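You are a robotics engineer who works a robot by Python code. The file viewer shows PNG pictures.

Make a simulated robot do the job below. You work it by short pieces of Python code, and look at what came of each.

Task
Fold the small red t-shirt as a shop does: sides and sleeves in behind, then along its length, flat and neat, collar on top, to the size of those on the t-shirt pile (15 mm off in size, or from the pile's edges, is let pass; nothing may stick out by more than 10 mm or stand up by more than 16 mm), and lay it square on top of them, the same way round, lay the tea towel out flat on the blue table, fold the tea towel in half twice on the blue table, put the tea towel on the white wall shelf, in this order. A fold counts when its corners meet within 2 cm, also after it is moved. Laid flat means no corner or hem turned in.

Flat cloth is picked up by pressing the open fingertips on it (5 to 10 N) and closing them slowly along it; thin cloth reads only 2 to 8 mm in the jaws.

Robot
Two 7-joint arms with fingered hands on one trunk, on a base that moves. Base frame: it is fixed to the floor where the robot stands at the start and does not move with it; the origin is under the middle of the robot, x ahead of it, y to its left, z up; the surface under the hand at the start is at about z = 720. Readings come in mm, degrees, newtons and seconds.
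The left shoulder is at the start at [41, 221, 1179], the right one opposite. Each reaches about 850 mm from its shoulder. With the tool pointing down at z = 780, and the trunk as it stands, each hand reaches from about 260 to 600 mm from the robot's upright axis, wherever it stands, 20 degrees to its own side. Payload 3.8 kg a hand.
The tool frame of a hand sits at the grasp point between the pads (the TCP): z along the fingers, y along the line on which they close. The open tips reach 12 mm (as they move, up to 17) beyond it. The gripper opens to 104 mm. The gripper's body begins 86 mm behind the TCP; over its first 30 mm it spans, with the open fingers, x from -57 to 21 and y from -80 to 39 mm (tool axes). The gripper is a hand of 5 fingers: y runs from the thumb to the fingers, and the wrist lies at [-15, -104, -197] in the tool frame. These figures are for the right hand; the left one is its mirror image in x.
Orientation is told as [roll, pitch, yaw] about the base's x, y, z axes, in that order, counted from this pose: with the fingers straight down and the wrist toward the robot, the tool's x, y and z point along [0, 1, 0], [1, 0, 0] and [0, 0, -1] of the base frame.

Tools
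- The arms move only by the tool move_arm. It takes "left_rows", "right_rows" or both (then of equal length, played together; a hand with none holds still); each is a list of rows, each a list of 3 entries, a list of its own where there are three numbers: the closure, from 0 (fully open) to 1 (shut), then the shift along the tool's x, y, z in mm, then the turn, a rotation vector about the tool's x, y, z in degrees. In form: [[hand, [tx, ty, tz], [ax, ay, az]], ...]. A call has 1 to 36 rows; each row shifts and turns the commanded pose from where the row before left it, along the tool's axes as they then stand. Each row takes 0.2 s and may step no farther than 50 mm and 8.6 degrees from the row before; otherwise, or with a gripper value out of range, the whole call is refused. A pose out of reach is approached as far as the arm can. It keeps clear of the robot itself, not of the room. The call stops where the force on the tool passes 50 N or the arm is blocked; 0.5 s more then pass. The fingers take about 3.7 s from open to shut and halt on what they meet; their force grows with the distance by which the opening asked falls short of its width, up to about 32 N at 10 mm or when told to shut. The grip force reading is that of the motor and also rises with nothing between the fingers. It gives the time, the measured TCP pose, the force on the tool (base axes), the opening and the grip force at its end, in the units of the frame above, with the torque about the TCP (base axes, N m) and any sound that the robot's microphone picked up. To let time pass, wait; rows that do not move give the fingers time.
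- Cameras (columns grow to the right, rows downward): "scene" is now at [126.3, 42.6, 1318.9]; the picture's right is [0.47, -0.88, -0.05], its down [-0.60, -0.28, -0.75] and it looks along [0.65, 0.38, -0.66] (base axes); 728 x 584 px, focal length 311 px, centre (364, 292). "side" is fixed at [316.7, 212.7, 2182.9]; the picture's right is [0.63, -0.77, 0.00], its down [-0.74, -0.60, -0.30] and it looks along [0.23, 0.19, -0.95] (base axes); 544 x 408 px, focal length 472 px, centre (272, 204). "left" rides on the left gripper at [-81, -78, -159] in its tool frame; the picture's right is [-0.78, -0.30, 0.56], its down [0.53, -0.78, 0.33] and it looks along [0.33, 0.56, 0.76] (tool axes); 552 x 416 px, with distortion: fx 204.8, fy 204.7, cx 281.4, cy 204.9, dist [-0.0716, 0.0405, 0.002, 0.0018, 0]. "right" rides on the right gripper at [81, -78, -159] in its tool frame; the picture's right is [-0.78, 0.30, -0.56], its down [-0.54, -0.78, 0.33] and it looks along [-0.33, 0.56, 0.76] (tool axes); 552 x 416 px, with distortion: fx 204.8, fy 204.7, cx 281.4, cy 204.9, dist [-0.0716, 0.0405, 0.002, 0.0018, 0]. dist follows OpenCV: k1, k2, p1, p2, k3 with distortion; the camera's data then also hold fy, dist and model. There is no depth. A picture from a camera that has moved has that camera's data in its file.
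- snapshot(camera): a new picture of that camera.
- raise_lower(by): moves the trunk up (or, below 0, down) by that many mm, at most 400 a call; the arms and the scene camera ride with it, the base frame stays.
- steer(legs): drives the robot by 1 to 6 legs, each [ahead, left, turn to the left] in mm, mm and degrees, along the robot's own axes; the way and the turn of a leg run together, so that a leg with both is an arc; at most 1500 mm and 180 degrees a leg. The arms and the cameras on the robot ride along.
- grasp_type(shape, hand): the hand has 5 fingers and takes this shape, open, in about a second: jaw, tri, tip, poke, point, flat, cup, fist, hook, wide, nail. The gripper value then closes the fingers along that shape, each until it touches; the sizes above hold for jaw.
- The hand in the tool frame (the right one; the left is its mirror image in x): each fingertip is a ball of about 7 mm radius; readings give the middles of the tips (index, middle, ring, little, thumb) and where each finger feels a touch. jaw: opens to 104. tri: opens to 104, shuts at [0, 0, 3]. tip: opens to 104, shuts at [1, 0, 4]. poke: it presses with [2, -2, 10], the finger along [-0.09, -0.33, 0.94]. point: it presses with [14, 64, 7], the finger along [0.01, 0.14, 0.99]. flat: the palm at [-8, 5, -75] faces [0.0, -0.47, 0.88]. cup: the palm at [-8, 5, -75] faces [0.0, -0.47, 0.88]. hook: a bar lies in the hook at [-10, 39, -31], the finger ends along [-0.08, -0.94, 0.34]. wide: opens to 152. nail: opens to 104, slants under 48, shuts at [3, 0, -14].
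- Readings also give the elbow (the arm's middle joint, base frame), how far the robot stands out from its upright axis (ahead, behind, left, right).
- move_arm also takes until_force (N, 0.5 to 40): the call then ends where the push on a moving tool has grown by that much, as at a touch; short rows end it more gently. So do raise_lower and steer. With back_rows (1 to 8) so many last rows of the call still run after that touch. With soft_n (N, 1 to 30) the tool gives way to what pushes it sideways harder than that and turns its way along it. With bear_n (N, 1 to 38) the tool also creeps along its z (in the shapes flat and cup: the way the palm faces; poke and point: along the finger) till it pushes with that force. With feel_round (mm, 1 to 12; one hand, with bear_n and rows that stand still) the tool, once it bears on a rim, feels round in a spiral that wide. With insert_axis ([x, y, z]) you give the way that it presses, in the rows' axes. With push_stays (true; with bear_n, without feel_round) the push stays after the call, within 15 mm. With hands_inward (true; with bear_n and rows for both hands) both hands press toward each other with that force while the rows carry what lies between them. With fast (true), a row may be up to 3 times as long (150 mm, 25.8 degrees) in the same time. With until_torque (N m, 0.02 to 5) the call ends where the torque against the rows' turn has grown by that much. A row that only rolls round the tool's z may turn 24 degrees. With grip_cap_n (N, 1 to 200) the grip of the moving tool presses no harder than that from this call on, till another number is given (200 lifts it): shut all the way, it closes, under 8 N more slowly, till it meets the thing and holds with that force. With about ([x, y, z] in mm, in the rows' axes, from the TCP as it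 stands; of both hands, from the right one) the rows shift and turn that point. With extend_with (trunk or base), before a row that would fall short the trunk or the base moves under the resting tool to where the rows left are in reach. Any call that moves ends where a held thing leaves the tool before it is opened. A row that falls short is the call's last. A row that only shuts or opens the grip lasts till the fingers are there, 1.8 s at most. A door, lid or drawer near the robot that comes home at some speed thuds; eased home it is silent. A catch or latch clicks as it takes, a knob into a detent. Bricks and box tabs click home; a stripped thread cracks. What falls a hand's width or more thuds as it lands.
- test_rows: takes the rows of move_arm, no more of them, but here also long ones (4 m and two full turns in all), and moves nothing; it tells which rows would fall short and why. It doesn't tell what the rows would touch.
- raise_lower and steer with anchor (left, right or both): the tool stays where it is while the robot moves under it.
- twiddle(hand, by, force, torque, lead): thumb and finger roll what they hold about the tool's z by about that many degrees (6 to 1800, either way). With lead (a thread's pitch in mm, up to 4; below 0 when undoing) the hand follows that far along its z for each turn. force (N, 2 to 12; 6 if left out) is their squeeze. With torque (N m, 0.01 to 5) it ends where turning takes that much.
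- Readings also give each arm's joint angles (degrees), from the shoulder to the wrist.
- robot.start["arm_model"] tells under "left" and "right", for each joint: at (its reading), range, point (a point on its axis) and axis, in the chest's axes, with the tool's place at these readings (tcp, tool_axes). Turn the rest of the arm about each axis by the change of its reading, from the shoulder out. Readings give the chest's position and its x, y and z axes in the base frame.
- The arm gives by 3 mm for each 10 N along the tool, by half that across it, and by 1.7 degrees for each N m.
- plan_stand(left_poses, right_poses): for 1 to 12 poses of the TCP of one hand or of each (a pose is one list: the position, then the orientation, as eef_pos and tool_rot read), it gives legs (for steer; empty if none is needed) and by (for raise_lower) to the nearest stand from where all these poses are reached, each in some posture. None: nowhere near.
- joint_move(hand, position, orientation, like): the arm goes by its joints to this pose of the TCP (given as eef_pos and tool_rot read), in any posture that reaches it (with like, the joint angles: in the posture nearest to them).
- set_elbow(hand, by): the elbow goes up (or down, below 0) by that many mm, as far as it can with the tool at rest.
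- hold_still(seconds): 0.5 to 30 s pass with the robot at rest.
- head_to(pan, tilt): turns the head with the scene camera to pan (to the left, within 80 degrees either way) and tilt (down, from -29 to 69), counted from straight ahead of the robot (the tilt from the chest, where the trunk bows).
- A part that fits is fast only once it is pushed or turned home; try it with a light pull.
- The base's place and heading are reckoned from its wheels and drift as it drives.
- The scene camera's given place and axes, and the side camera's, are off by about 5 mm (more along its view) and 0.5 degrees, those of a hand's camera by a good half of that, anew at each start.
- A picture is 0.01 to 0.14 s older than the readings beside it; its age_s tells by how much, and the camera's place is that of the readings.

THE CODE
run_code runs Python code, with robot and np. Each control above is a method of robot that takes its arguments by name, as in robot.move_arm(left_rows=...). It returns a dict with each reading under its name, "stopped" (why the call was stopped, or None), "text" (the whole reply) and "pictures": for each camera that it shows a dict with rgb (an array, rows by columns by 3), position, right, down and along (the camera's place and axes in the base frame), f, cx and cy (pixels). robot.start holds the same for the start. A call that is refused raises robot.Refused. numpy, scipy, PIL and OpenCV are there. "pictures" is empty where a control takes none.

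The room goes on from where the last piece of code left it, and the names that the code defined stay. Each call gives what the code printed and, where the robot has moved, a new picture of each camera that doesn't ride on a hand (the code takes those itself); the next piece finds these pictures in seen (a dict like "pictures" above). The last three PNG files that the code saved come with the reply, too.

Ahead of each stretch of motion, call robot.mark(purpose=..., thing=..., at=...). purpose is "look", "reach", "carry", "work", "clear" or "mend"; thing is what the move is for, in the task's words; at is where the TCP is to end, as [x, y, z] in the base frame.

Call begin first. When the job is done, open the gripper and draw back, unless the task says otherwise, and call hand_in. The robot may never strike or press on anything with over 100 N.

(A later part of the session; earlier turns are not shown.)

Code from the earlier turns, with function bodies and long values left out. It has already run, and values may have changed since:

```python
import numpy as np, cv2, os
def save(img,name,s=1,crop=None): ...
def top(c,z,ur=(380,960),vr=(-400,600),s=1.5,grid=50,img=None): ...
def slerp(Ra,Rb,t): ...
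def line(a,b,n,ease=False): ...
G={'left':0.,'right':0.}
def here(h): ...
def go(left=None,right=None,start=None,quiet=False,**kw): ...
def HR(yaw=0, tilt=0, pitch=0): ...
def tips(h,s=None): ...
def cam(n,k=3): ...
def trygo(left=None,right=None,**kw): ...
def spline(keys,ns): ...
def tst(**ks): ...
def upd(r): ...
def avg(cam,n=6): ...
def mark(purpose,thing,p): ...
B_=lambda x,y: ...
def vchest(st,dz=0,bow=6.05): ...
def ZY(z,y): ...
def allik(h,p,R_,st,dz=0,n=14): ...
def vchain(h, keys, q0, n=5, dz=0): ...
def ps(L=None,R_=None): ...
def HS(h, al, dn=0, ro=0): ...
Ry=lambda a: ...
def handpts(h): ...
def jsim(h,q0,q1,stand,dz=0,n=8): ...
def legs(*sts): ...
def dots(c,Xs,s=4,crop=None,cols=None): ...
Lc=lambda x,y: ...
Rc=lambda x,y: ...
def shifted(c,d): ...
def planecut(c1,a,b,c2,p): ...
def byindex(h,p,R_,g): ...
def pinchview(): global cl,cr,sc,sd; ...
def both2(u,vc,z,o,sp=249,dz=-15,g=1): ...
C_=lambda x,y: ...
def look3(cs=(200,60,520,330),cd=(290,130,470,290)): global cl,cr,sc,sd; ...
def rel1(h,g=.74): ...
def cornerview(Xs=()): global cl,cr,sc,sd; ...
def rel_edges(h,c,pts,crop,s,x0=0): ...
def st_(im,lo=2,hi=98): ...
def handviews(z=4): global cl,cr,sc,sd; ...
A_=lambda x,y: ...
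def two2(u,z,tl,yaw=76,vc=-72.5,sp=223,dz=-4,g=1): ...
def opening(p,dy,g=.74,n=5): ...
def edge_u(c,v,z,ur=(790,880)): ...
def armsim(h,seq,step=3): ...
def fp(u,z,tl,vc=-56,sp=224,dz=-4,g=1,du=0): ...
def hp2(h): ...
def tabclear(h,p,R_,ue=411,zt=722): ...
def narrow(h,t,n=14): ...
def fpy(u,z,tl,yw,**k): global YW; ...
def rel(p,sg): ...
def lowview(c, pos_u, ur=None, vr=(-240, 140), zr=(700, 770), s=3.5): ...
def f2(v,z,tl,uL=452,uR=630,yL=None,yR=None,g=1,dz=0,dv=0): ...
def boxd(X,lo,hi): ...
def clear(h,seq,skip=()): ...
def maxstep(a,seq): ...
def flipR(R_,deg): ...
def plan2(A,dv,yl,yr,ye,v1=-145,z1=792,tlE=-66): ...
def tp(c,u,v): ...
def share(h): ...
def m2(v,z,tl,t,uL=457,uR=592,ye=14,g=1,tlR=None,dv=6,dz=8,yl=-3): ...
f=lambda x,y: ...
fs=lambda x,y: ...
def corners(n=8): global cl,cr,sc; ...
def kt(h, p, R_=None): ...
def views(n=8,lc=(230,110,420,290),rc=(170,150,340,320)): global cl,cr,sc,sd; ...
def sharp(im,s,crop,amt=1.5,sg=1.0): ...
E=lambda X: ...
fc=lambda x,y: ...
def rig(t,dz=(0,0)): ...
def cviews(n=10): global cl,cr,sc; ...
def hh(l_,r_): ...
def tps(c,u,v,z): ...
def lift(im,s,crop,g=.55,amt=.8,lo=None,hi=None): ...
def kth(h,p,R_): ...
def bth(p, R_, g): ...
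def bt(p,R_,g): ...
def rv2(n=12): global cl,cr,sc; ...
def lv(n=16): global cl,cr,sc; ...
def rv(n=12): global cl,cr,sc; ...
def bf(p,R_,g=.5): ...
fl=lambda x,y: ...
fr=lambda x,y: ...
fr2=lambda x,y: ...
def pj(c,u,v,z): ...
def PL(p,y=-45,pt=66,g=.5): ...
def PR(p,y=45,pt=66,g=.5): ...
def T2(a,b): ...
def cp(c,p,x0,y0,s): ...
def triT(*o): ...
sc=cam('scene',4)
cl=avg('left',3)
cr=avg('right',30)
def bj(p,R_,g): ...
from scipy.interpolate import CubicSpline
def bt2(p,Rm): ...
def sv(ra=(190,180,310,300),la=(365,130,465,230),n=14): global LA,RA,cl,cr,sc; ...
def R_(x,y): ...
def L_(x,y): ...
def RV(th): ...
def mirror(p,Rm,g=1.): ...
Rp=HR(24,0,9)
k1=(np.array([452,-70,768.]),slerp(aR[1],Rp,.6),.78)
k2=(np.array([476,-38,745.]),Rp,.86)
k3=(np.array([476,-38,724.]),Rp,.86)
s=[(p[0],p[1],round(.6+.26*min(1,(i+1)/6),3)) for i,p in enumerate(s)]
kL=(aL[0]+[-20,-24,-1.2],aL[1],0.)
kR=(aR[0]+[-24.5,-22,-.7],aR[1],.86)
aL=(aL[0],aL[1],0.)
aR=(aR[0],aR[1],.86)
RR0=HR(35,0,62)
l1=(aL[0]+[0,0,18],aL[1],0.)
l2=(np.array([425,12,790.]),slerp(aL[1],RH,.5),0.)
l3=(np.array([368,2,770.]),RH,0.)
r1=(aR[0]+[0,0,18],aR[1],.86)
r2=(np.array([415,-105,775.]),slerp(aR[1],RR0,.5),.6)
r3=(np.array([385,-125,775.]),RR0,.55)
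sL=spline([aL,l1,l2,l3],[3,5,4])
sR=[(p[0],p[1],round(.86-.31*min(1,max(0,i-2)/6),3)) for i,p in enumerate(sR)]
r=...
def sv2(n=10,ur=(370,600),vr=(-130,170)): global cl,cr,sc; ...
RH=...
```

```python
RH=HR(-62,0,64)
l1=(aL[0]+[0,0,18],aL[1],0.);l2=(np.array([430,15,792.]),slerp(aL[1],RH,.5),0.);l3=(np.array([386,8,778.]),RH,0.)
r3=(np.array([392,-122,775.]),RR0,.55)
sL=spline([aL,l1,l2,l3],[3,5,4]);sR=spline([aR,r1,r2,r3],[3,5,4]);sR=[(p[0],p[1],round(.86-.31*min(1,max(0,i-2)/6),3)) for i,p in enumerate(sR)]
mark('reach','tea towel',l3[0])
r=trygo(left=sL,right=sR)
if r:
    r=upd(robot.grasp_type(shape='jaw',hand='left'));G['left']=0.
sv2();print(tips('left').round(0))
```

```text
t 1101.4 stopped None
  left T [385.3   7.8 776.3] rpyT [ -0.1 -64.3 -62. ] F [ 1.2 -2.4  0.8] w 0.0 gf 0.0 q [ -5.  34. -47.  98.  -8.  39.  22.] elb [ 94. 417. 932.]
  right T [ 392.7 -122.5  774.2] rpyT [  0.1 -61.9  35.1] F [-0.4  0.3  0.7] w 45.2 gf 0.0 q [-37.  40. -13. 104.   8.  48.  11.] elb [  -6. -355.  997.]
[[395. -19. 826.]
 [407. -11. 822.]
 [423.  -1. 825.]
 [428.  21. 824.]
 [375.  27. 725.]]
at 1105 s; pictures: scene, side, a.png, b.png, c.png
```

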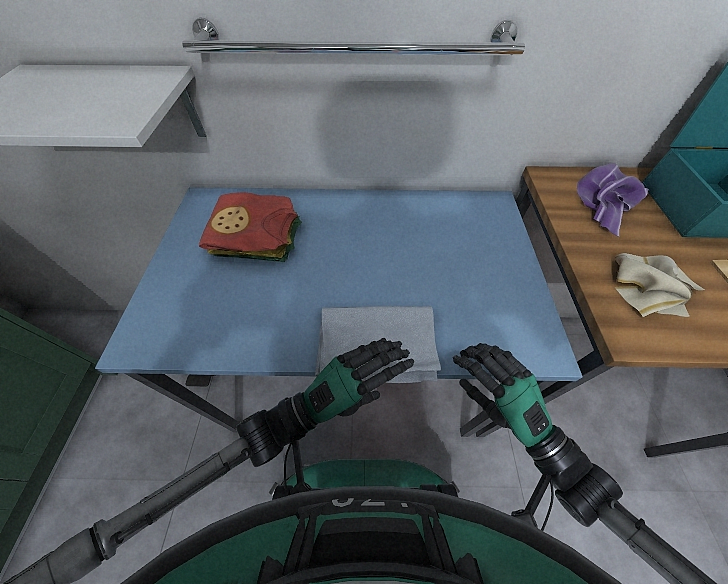

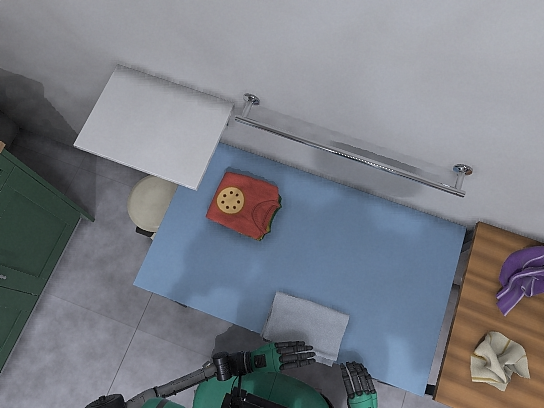

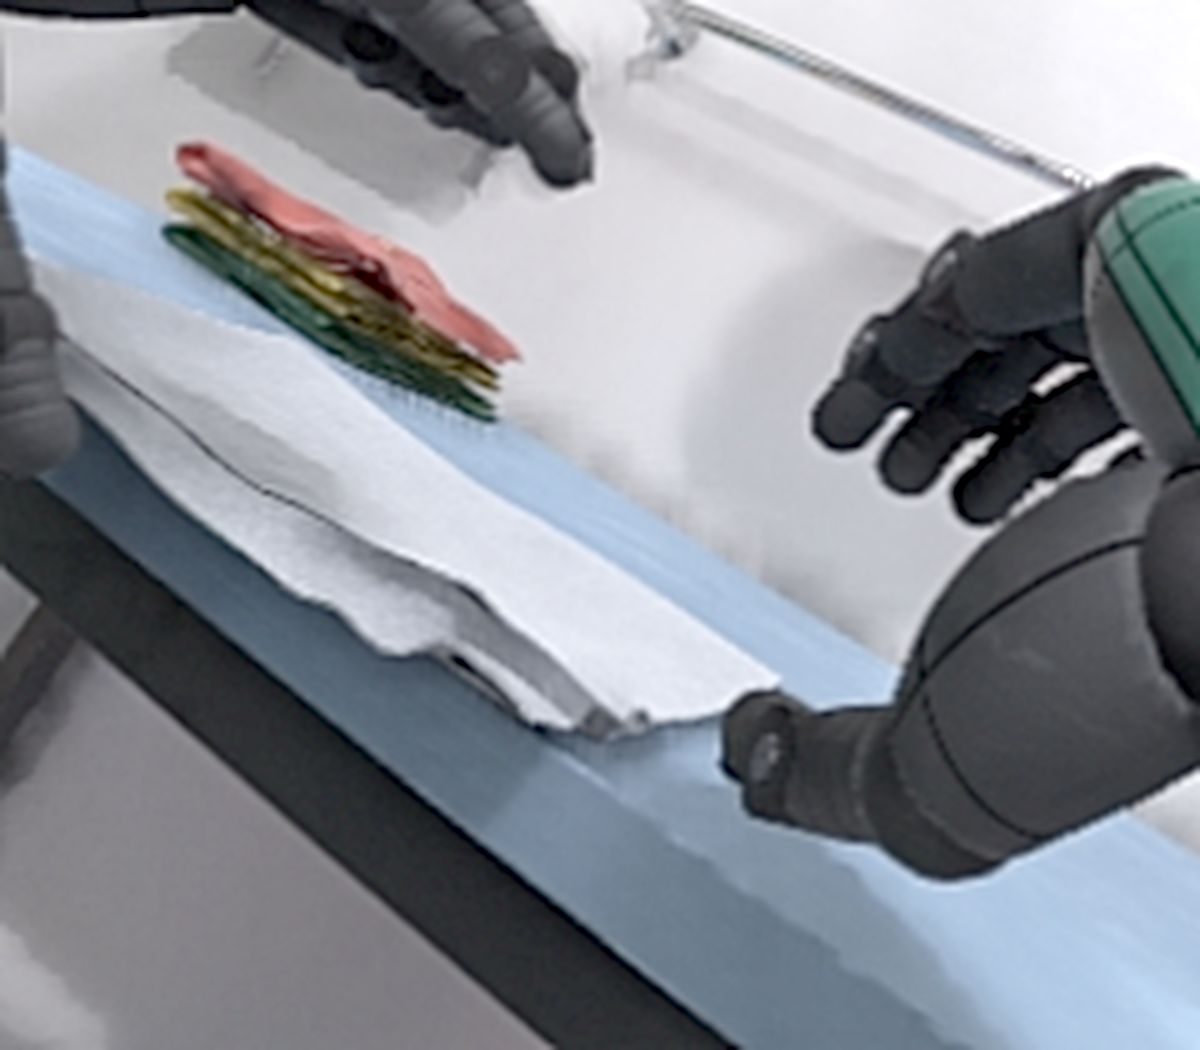

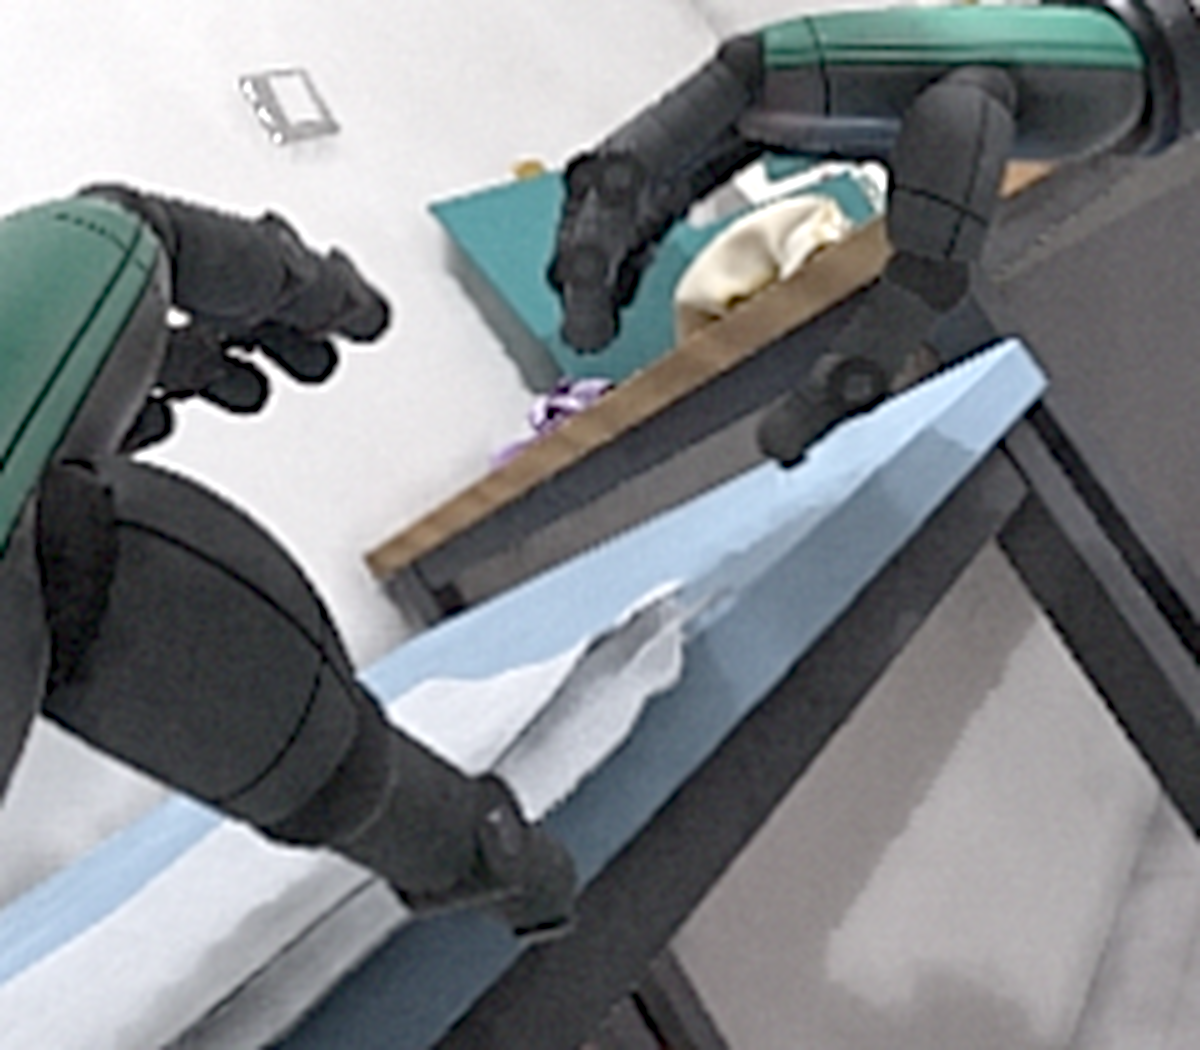

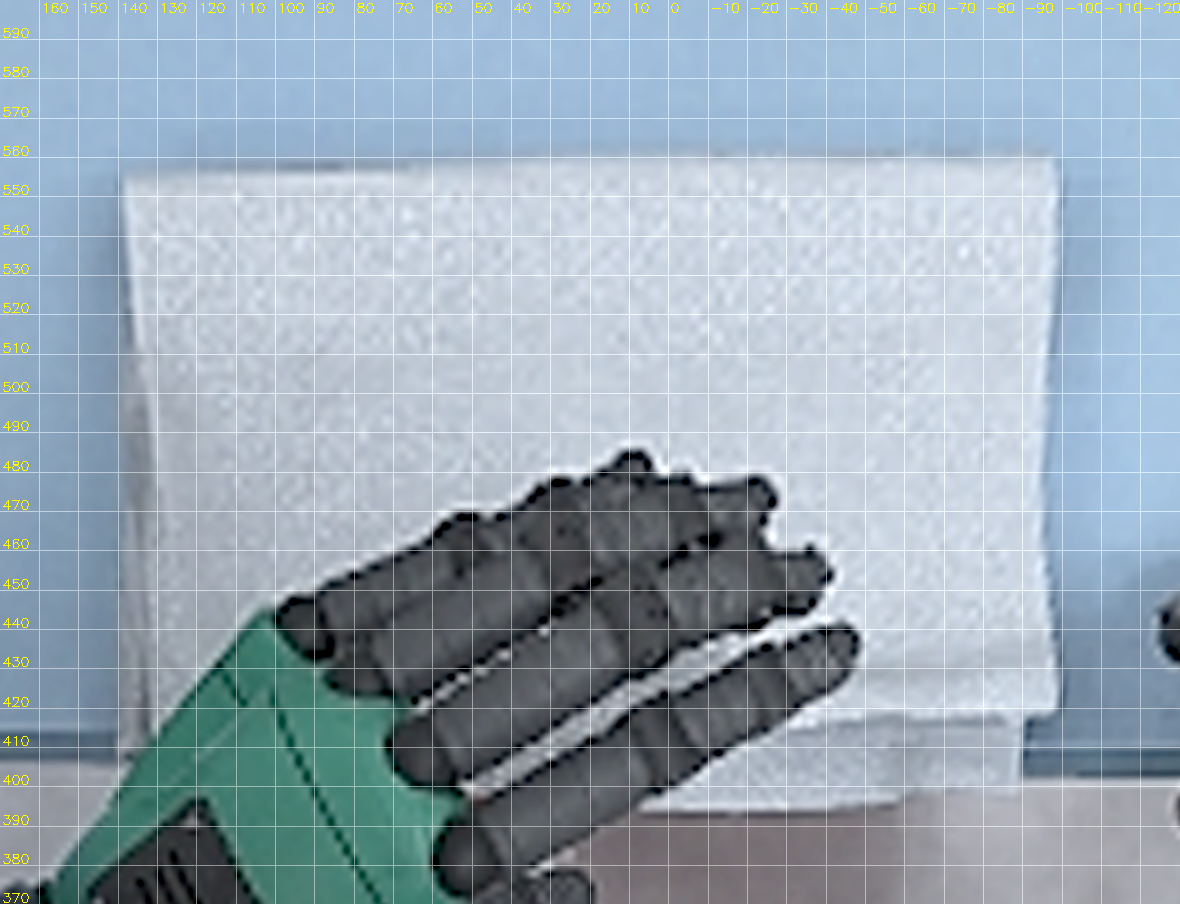

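```python
aL=here('left');aL=(aL[0],aL[1],0.)
def thumbpath(K,ts,n,Rs,gs):
    cs=CubicSpline(ts,np.array(K,float),bc_type='natural');o=[]
    for i in range(1,n+1):
        t=i/n;Rm=Rs(t) if callable(Rs) else Rs;o.append(bj(cs(t),Rm,round(float(np.interp(t,gs[0],gs[1])),3)))
    return o
s=thumbpath([tips('left')[4],(380,12,704),(391,-2,697),(399.5,-11,700),(400.5,-12,711),(402,-12,722)],[0,.22,.42,.6,.8,1],16,RH,([0,.6,1],[0,.5,.72]))
print(maxstep(aL,s))
mark('reach','tea towel',s[-1][0])
r=trygo(left=s)
print(tips('left').round(1))
sv2()
```

```text
(np.float64(8.9), np.float64(0.2))
t 1108.9 stopped None
  left T [406.2 -17.9 743. ] rpyT [  0.3 -63.7 -62.3] F [ 0.8 -2.3  0.8] w 28.5 gf 0.1 q [  1.  27. -50.  86.  -9.  41.  22.] elb [117. 382. 913.]
  right T [ 392.7 -122.4  773.9] rpyT [  0.2 -61.7  35. ] F [-0.5  0.3  0.6] w 45.2 gf 0.0 q [-37.  40. -13. 104.   8.  47.  11.] elb [  -6. -355.  997.]
[[406.3 -30.2 759.5]
 [422.3 -24.4 762.1]
 [434.3 -14.3 761.2]
 [443.5   2.4 768.5]
 [403.6 -12.4 724.6]]
at 1109 s; pictures: scene, side, a.png, b.png, c.png
```

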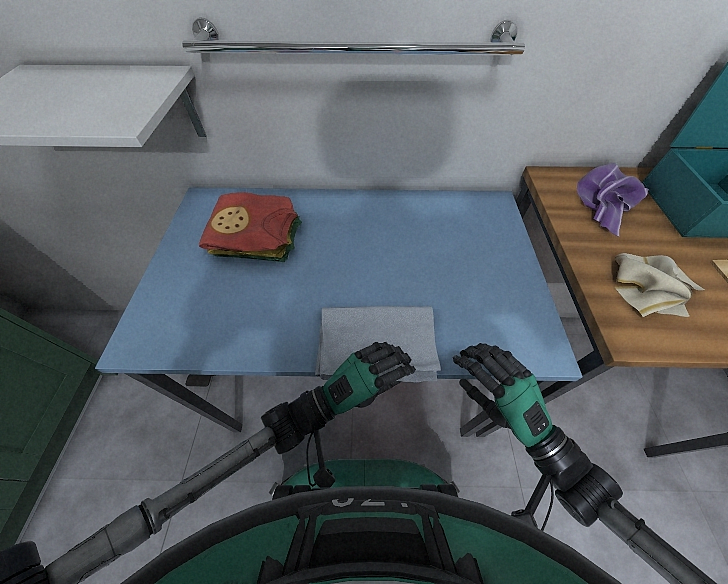

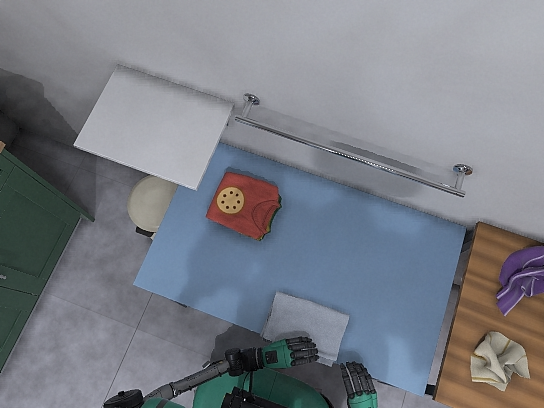

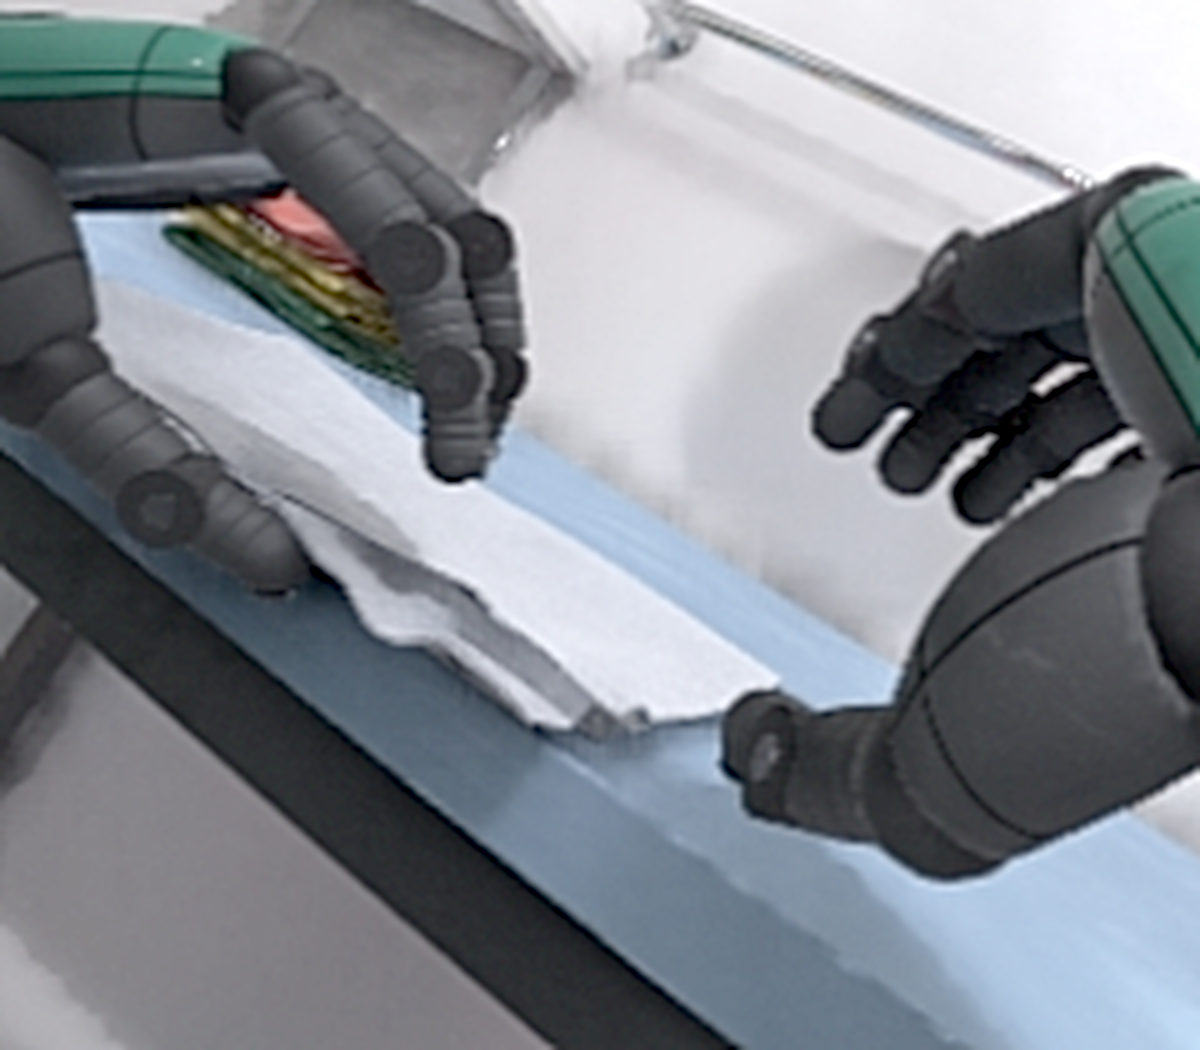

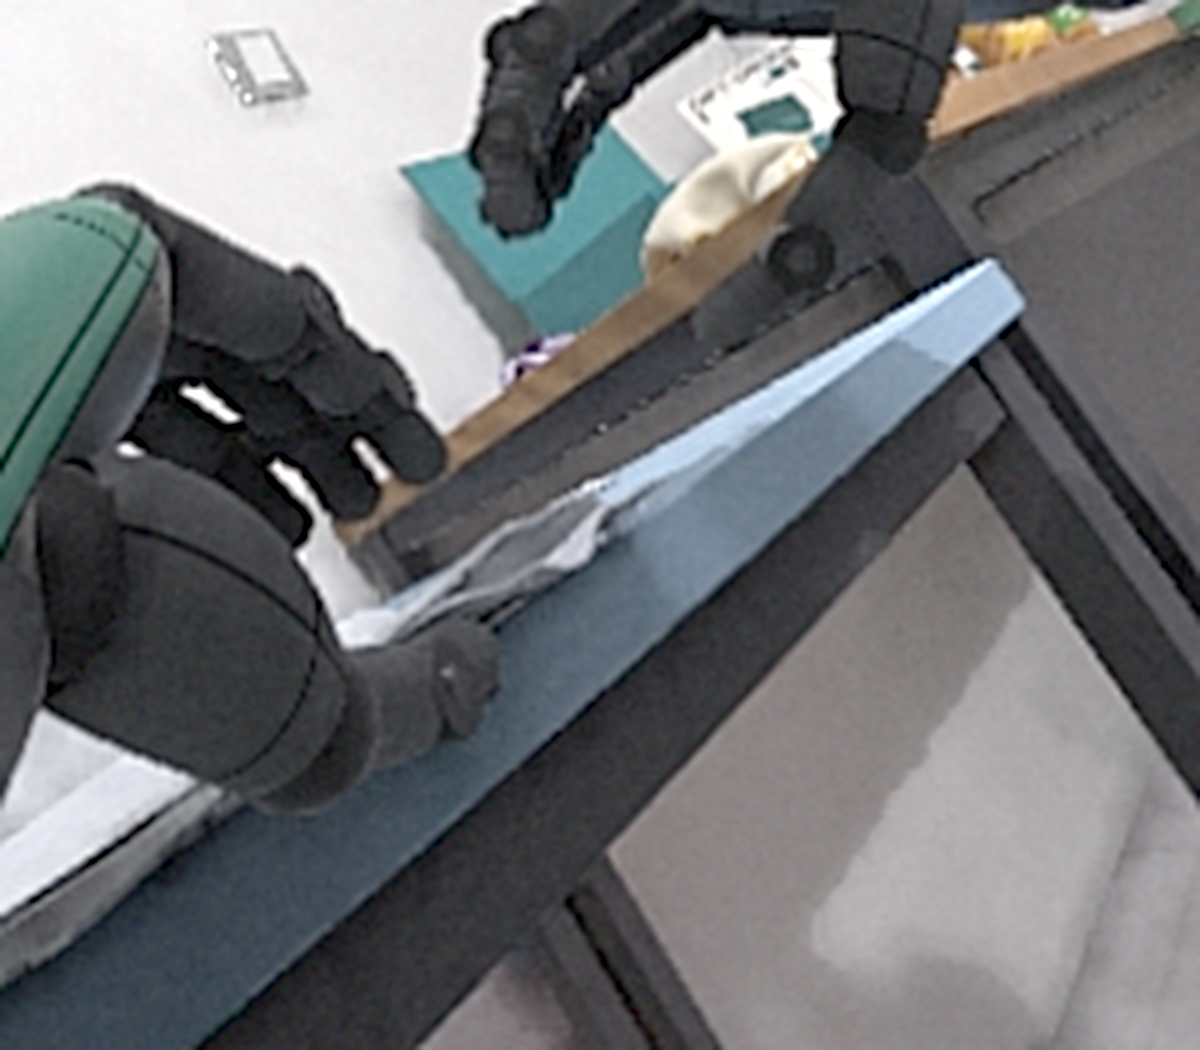

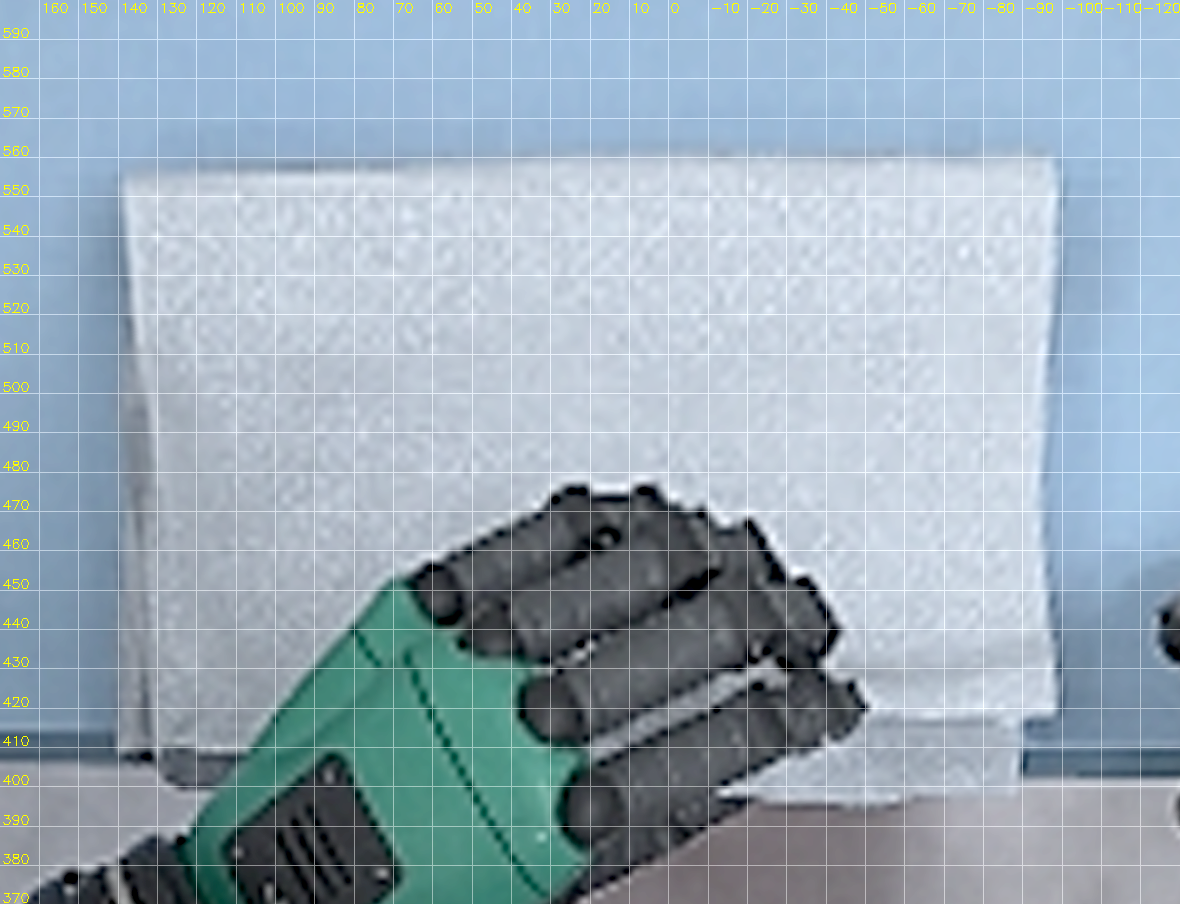

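```python
p0=np.array([402,-12,722.]);ts=np.arange(1,8)/7
s=[bj(p0+np.array([2.5,0,5])*t,RH,round(.72+.28*t,3)) for t in ts]
r=trygo(left=s+[s[-1]]*3,grip_cap_n=4)
print(tips('left').round(1))
cr=avg('right',6);cl=avg('left',6)
save(lift(cr['rgb'],10,(130,190,250,300),.65,.7),'a.png');save(lift(cl['rgb'],10,(240,190,360,300),.65,.7),'b.png')
```

```text
t 1111.4 stopped None
  left T [404.2 -13.5 735.2] rpyT [ -0.2 -64.2 -61.9] F [ 0.7 -2.7  1.3] w 0.0 gf 2.6 q [  1.  26. -50.  84.  -9.  43.  21.] elb [117. 380. 912.]
  right T [ 392.6 -122.4  774. ] rpyT [  0.2 -61.7  35. ] F [-0.8  0.2  0.6] w 45.2 gf 0.0 q [-37.  40. -13. 104.   8.  47.  11.] elb [  -6. -355.  997.]
[[ 4.013e+02 -2.200e+01  7.362e+02]
 [ 4.164e+02 -1.310e+01  7.357e+02]
 [ 4.281e+02 -2.000e-01  7.350e+02]
 [ 4.368e+02  1.490e+01  7.430e+02]
 [ 4.036e+02 -1.430e+01  7.266e+02]]
at 1111 s; pictures: scene, side, a.png, b.png
```

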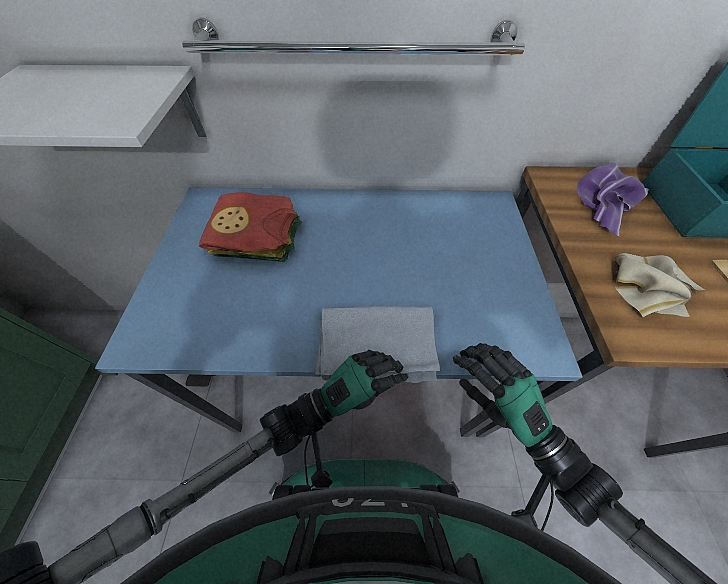

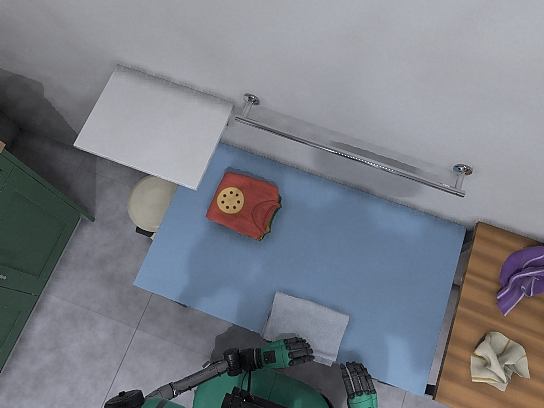

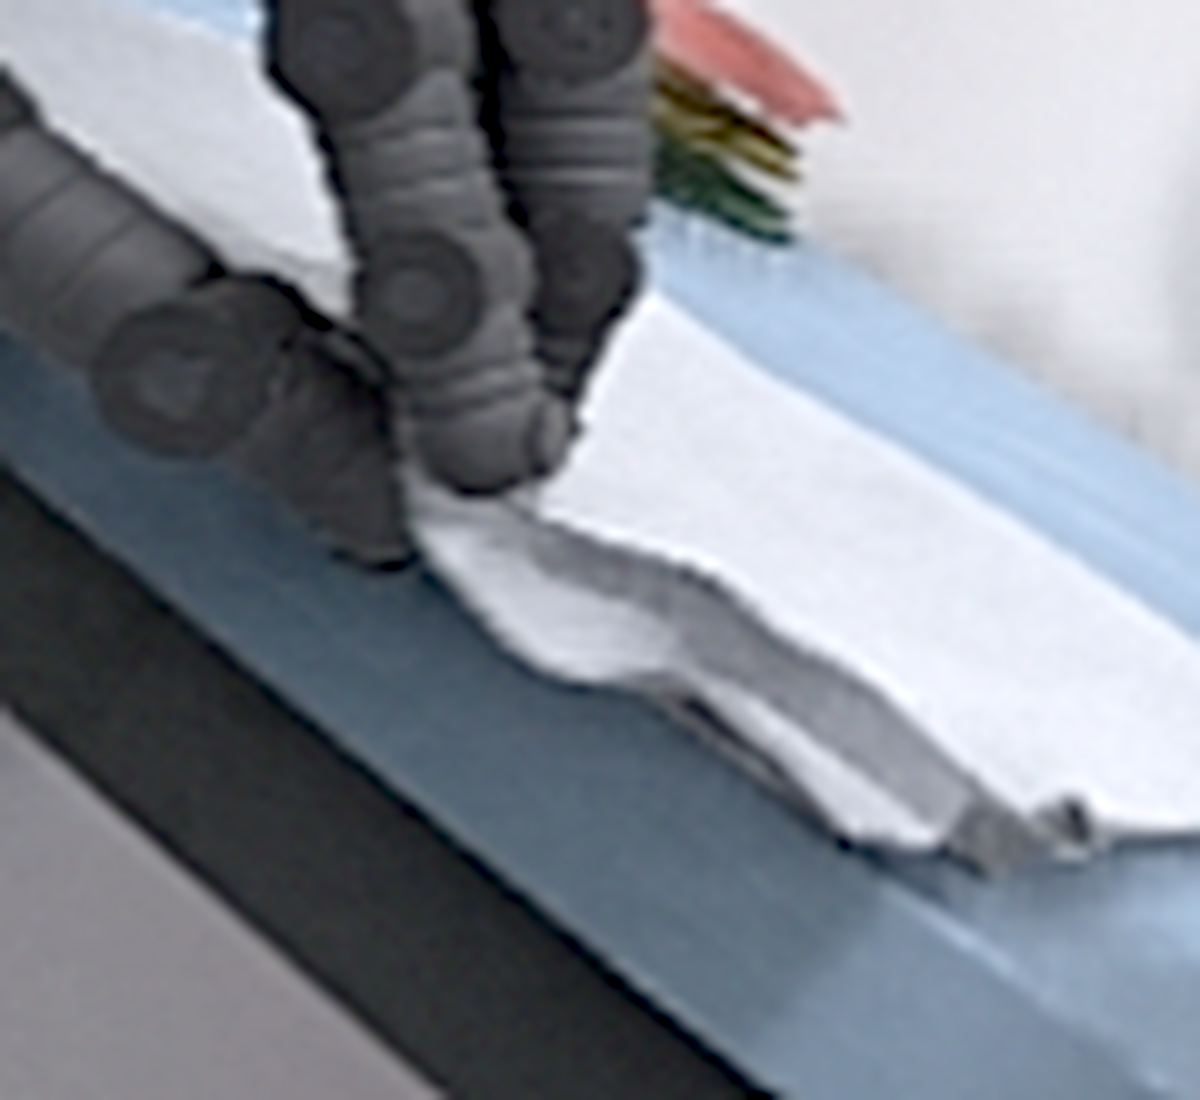

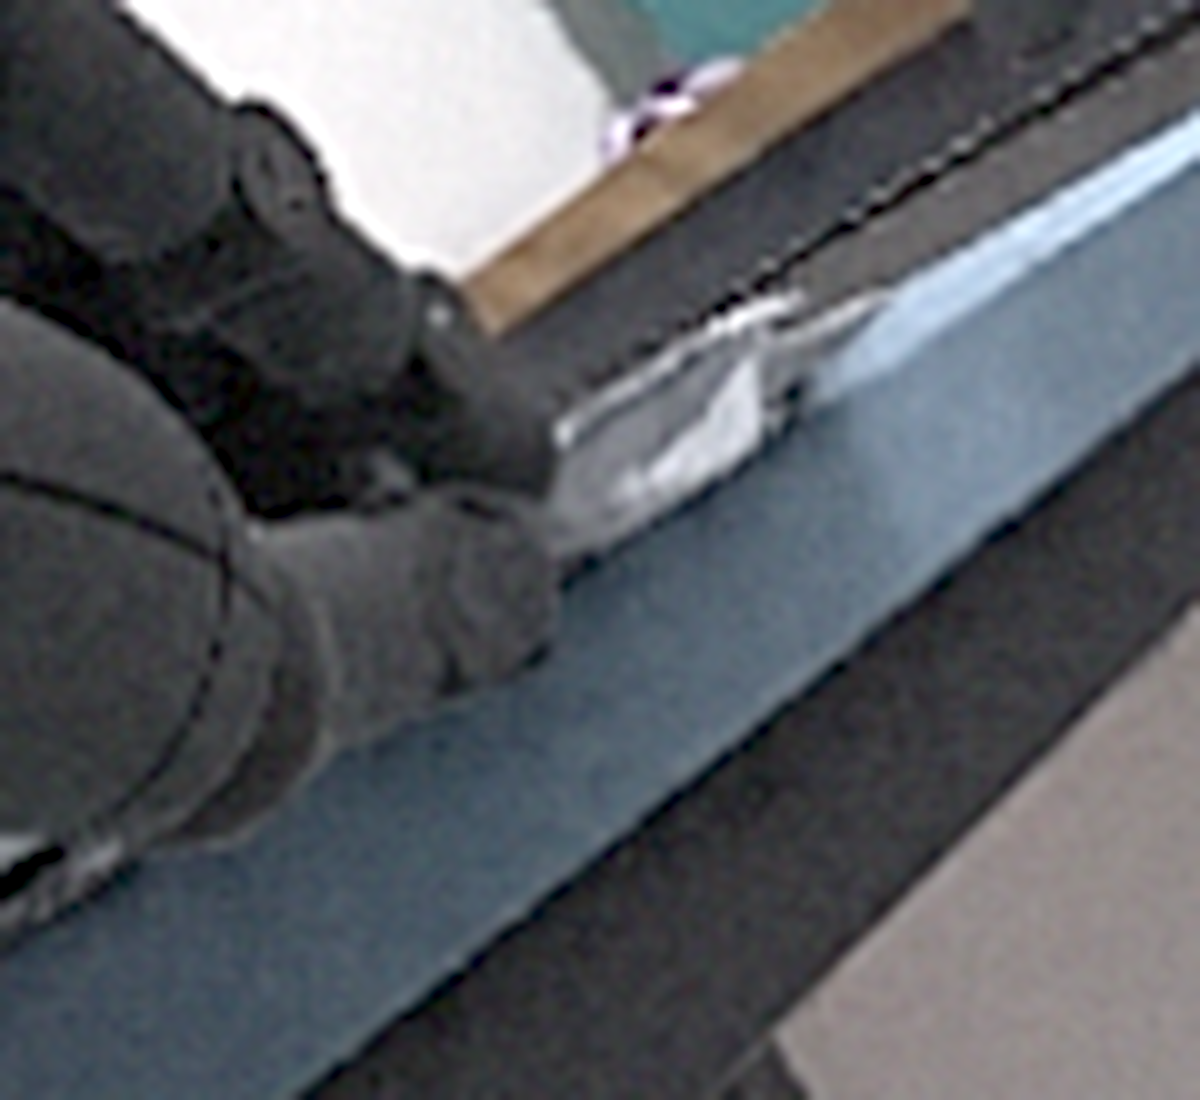

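```python
np.set_printoptions(suppress=True)
aL=here('left');aL=(aL[0],aL[1],1.)
k1=(aL[0]+[2,0,18],RV(3)@aL[1],1.);k2=(aL[0]+[17,0,58],RV(12)@aL[1],1.)
mark('work','tea towel',k2[0])
r=trygo(left=spline([aL,k1,k2],[4,5]))
print(tips('left').round(1))
sv2()
```

```text
t 1114.2 stopped None
  left T [421.1 -12.9 793.3] rpyT [-19.4 -57.  -45. ] F [ 1.  -2.   0.5] w 0.0 gf 3.5 q [  3.  35. -51. 101.  -5.  25.  34.] elb [128. 419. 931.]
  right T [ 392.7 -122.4  774. ] rpyT [  0.2 -61.7  35. ] F [-0.6  0.2  0.7] w 45.2 gf 0.0 q [-37.  40. -13. 104.   8.  47.  11.] elb [  -6. -355.  997.]
[[418.5 -21.4 794.9]
 [433.2 -12.5 791.3]
 [444.5   0.4 788.2]
 [454.6  15.5 794.4]
 [418.7 -13.7 785. ]]
at 1114 s; pictures: scene, side, a.png, b.png, c.png
```

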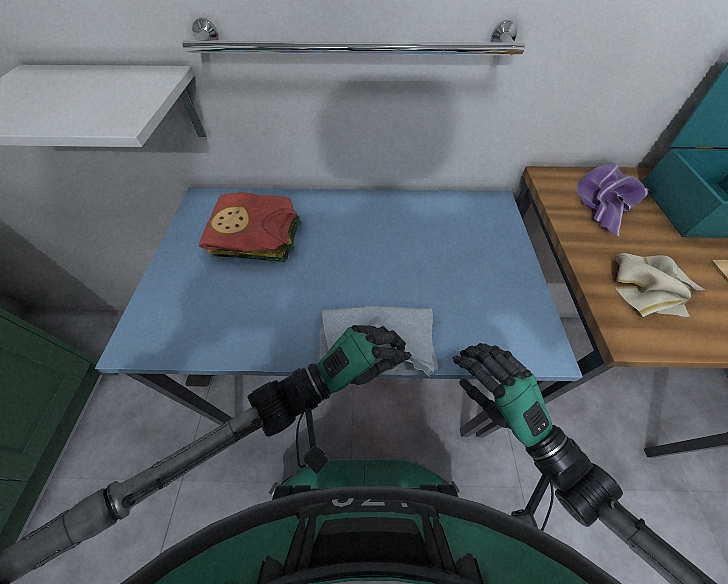

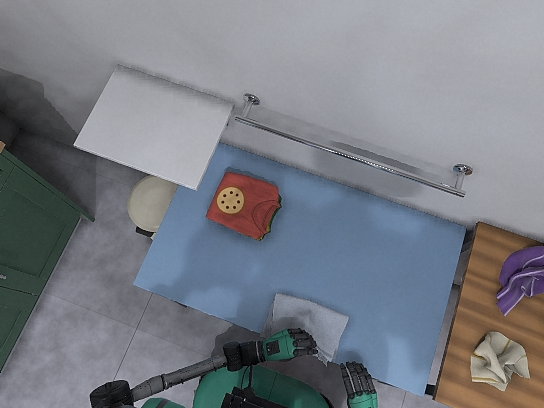

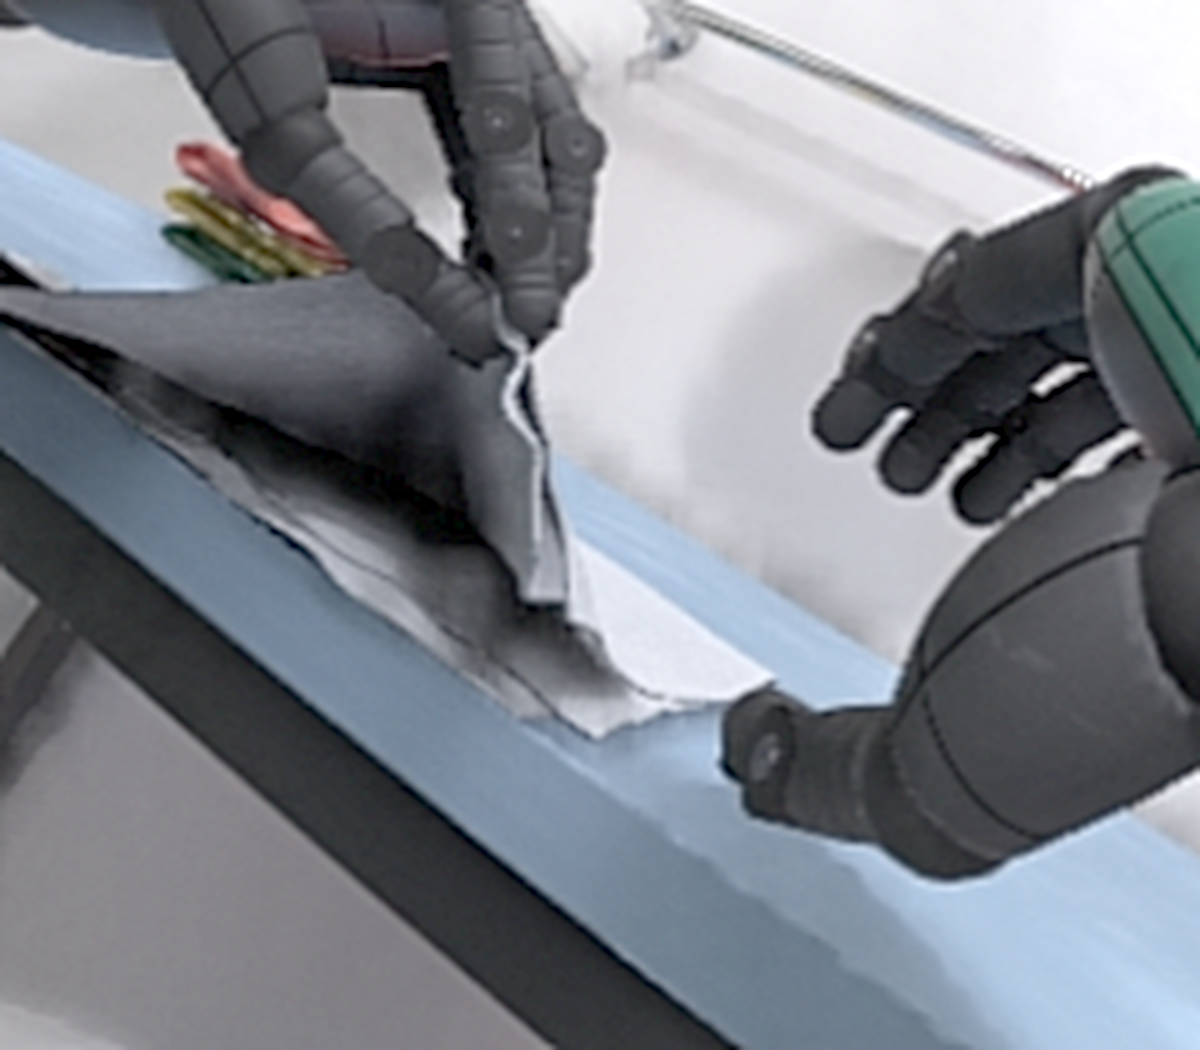

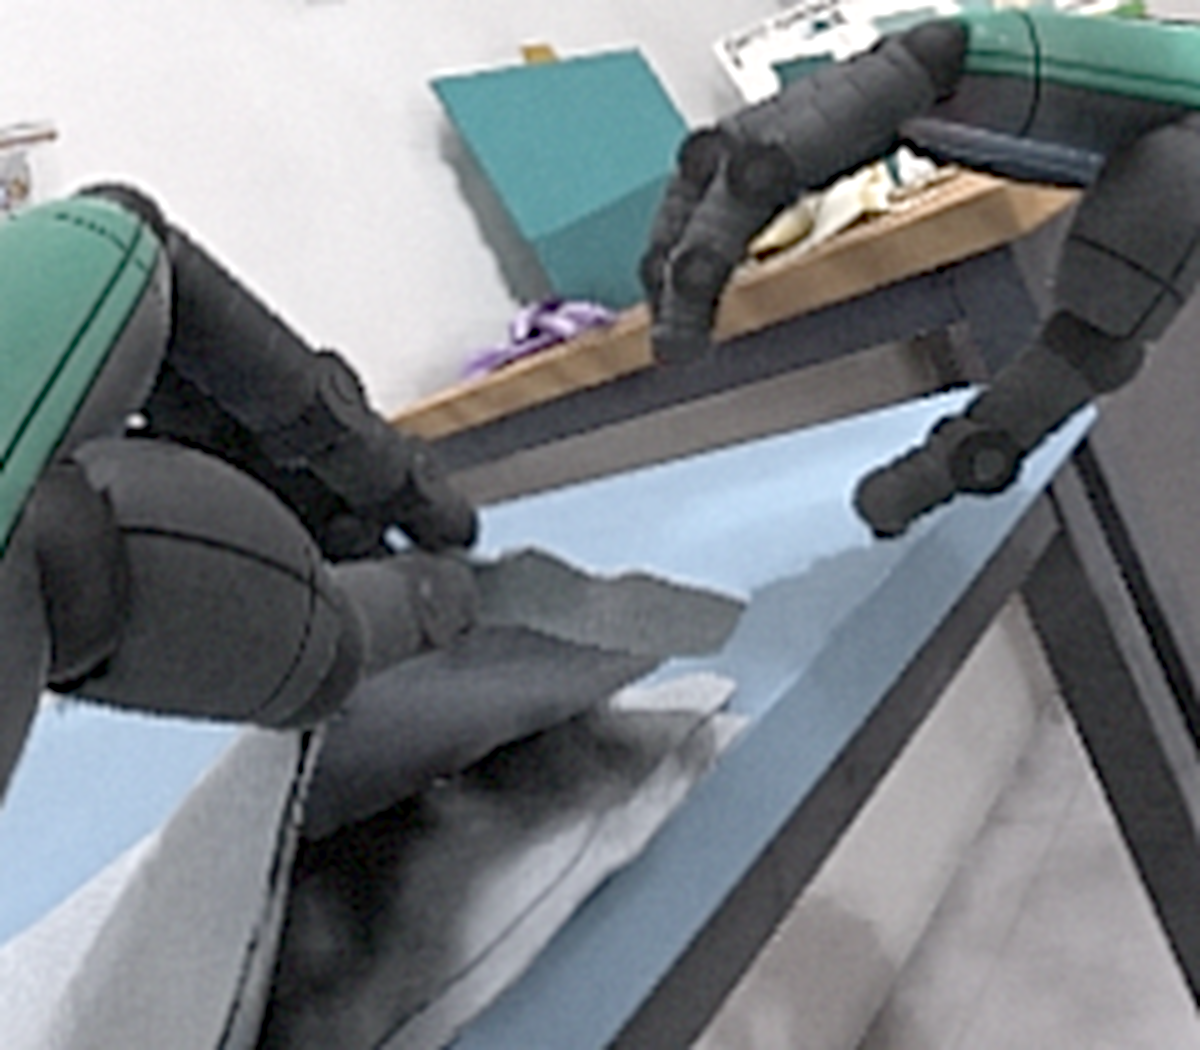

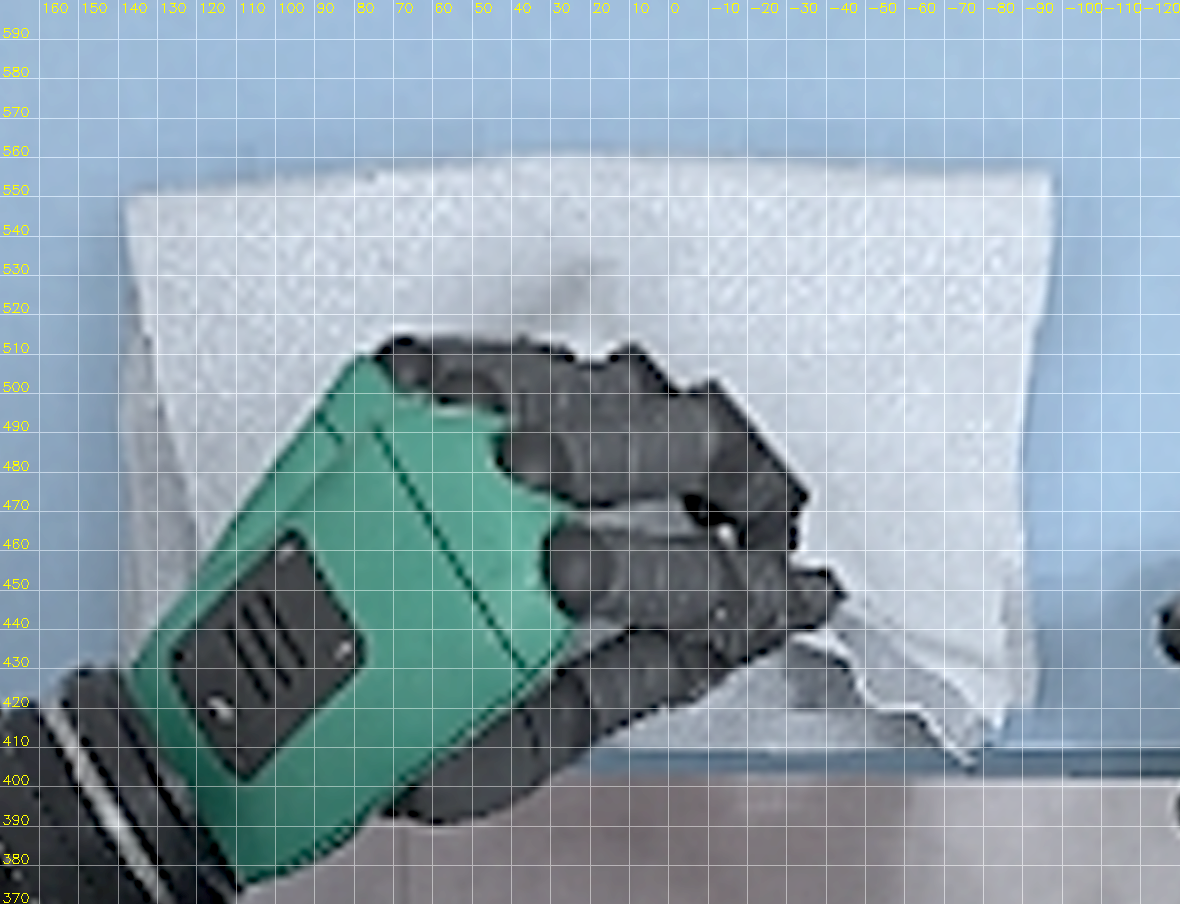

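```python
sv(ra=(185,185,275,290),la=(280,225,375,300),n=20)
```

```text
at 1114 s; pictures: a.png, b.png, c.png
```

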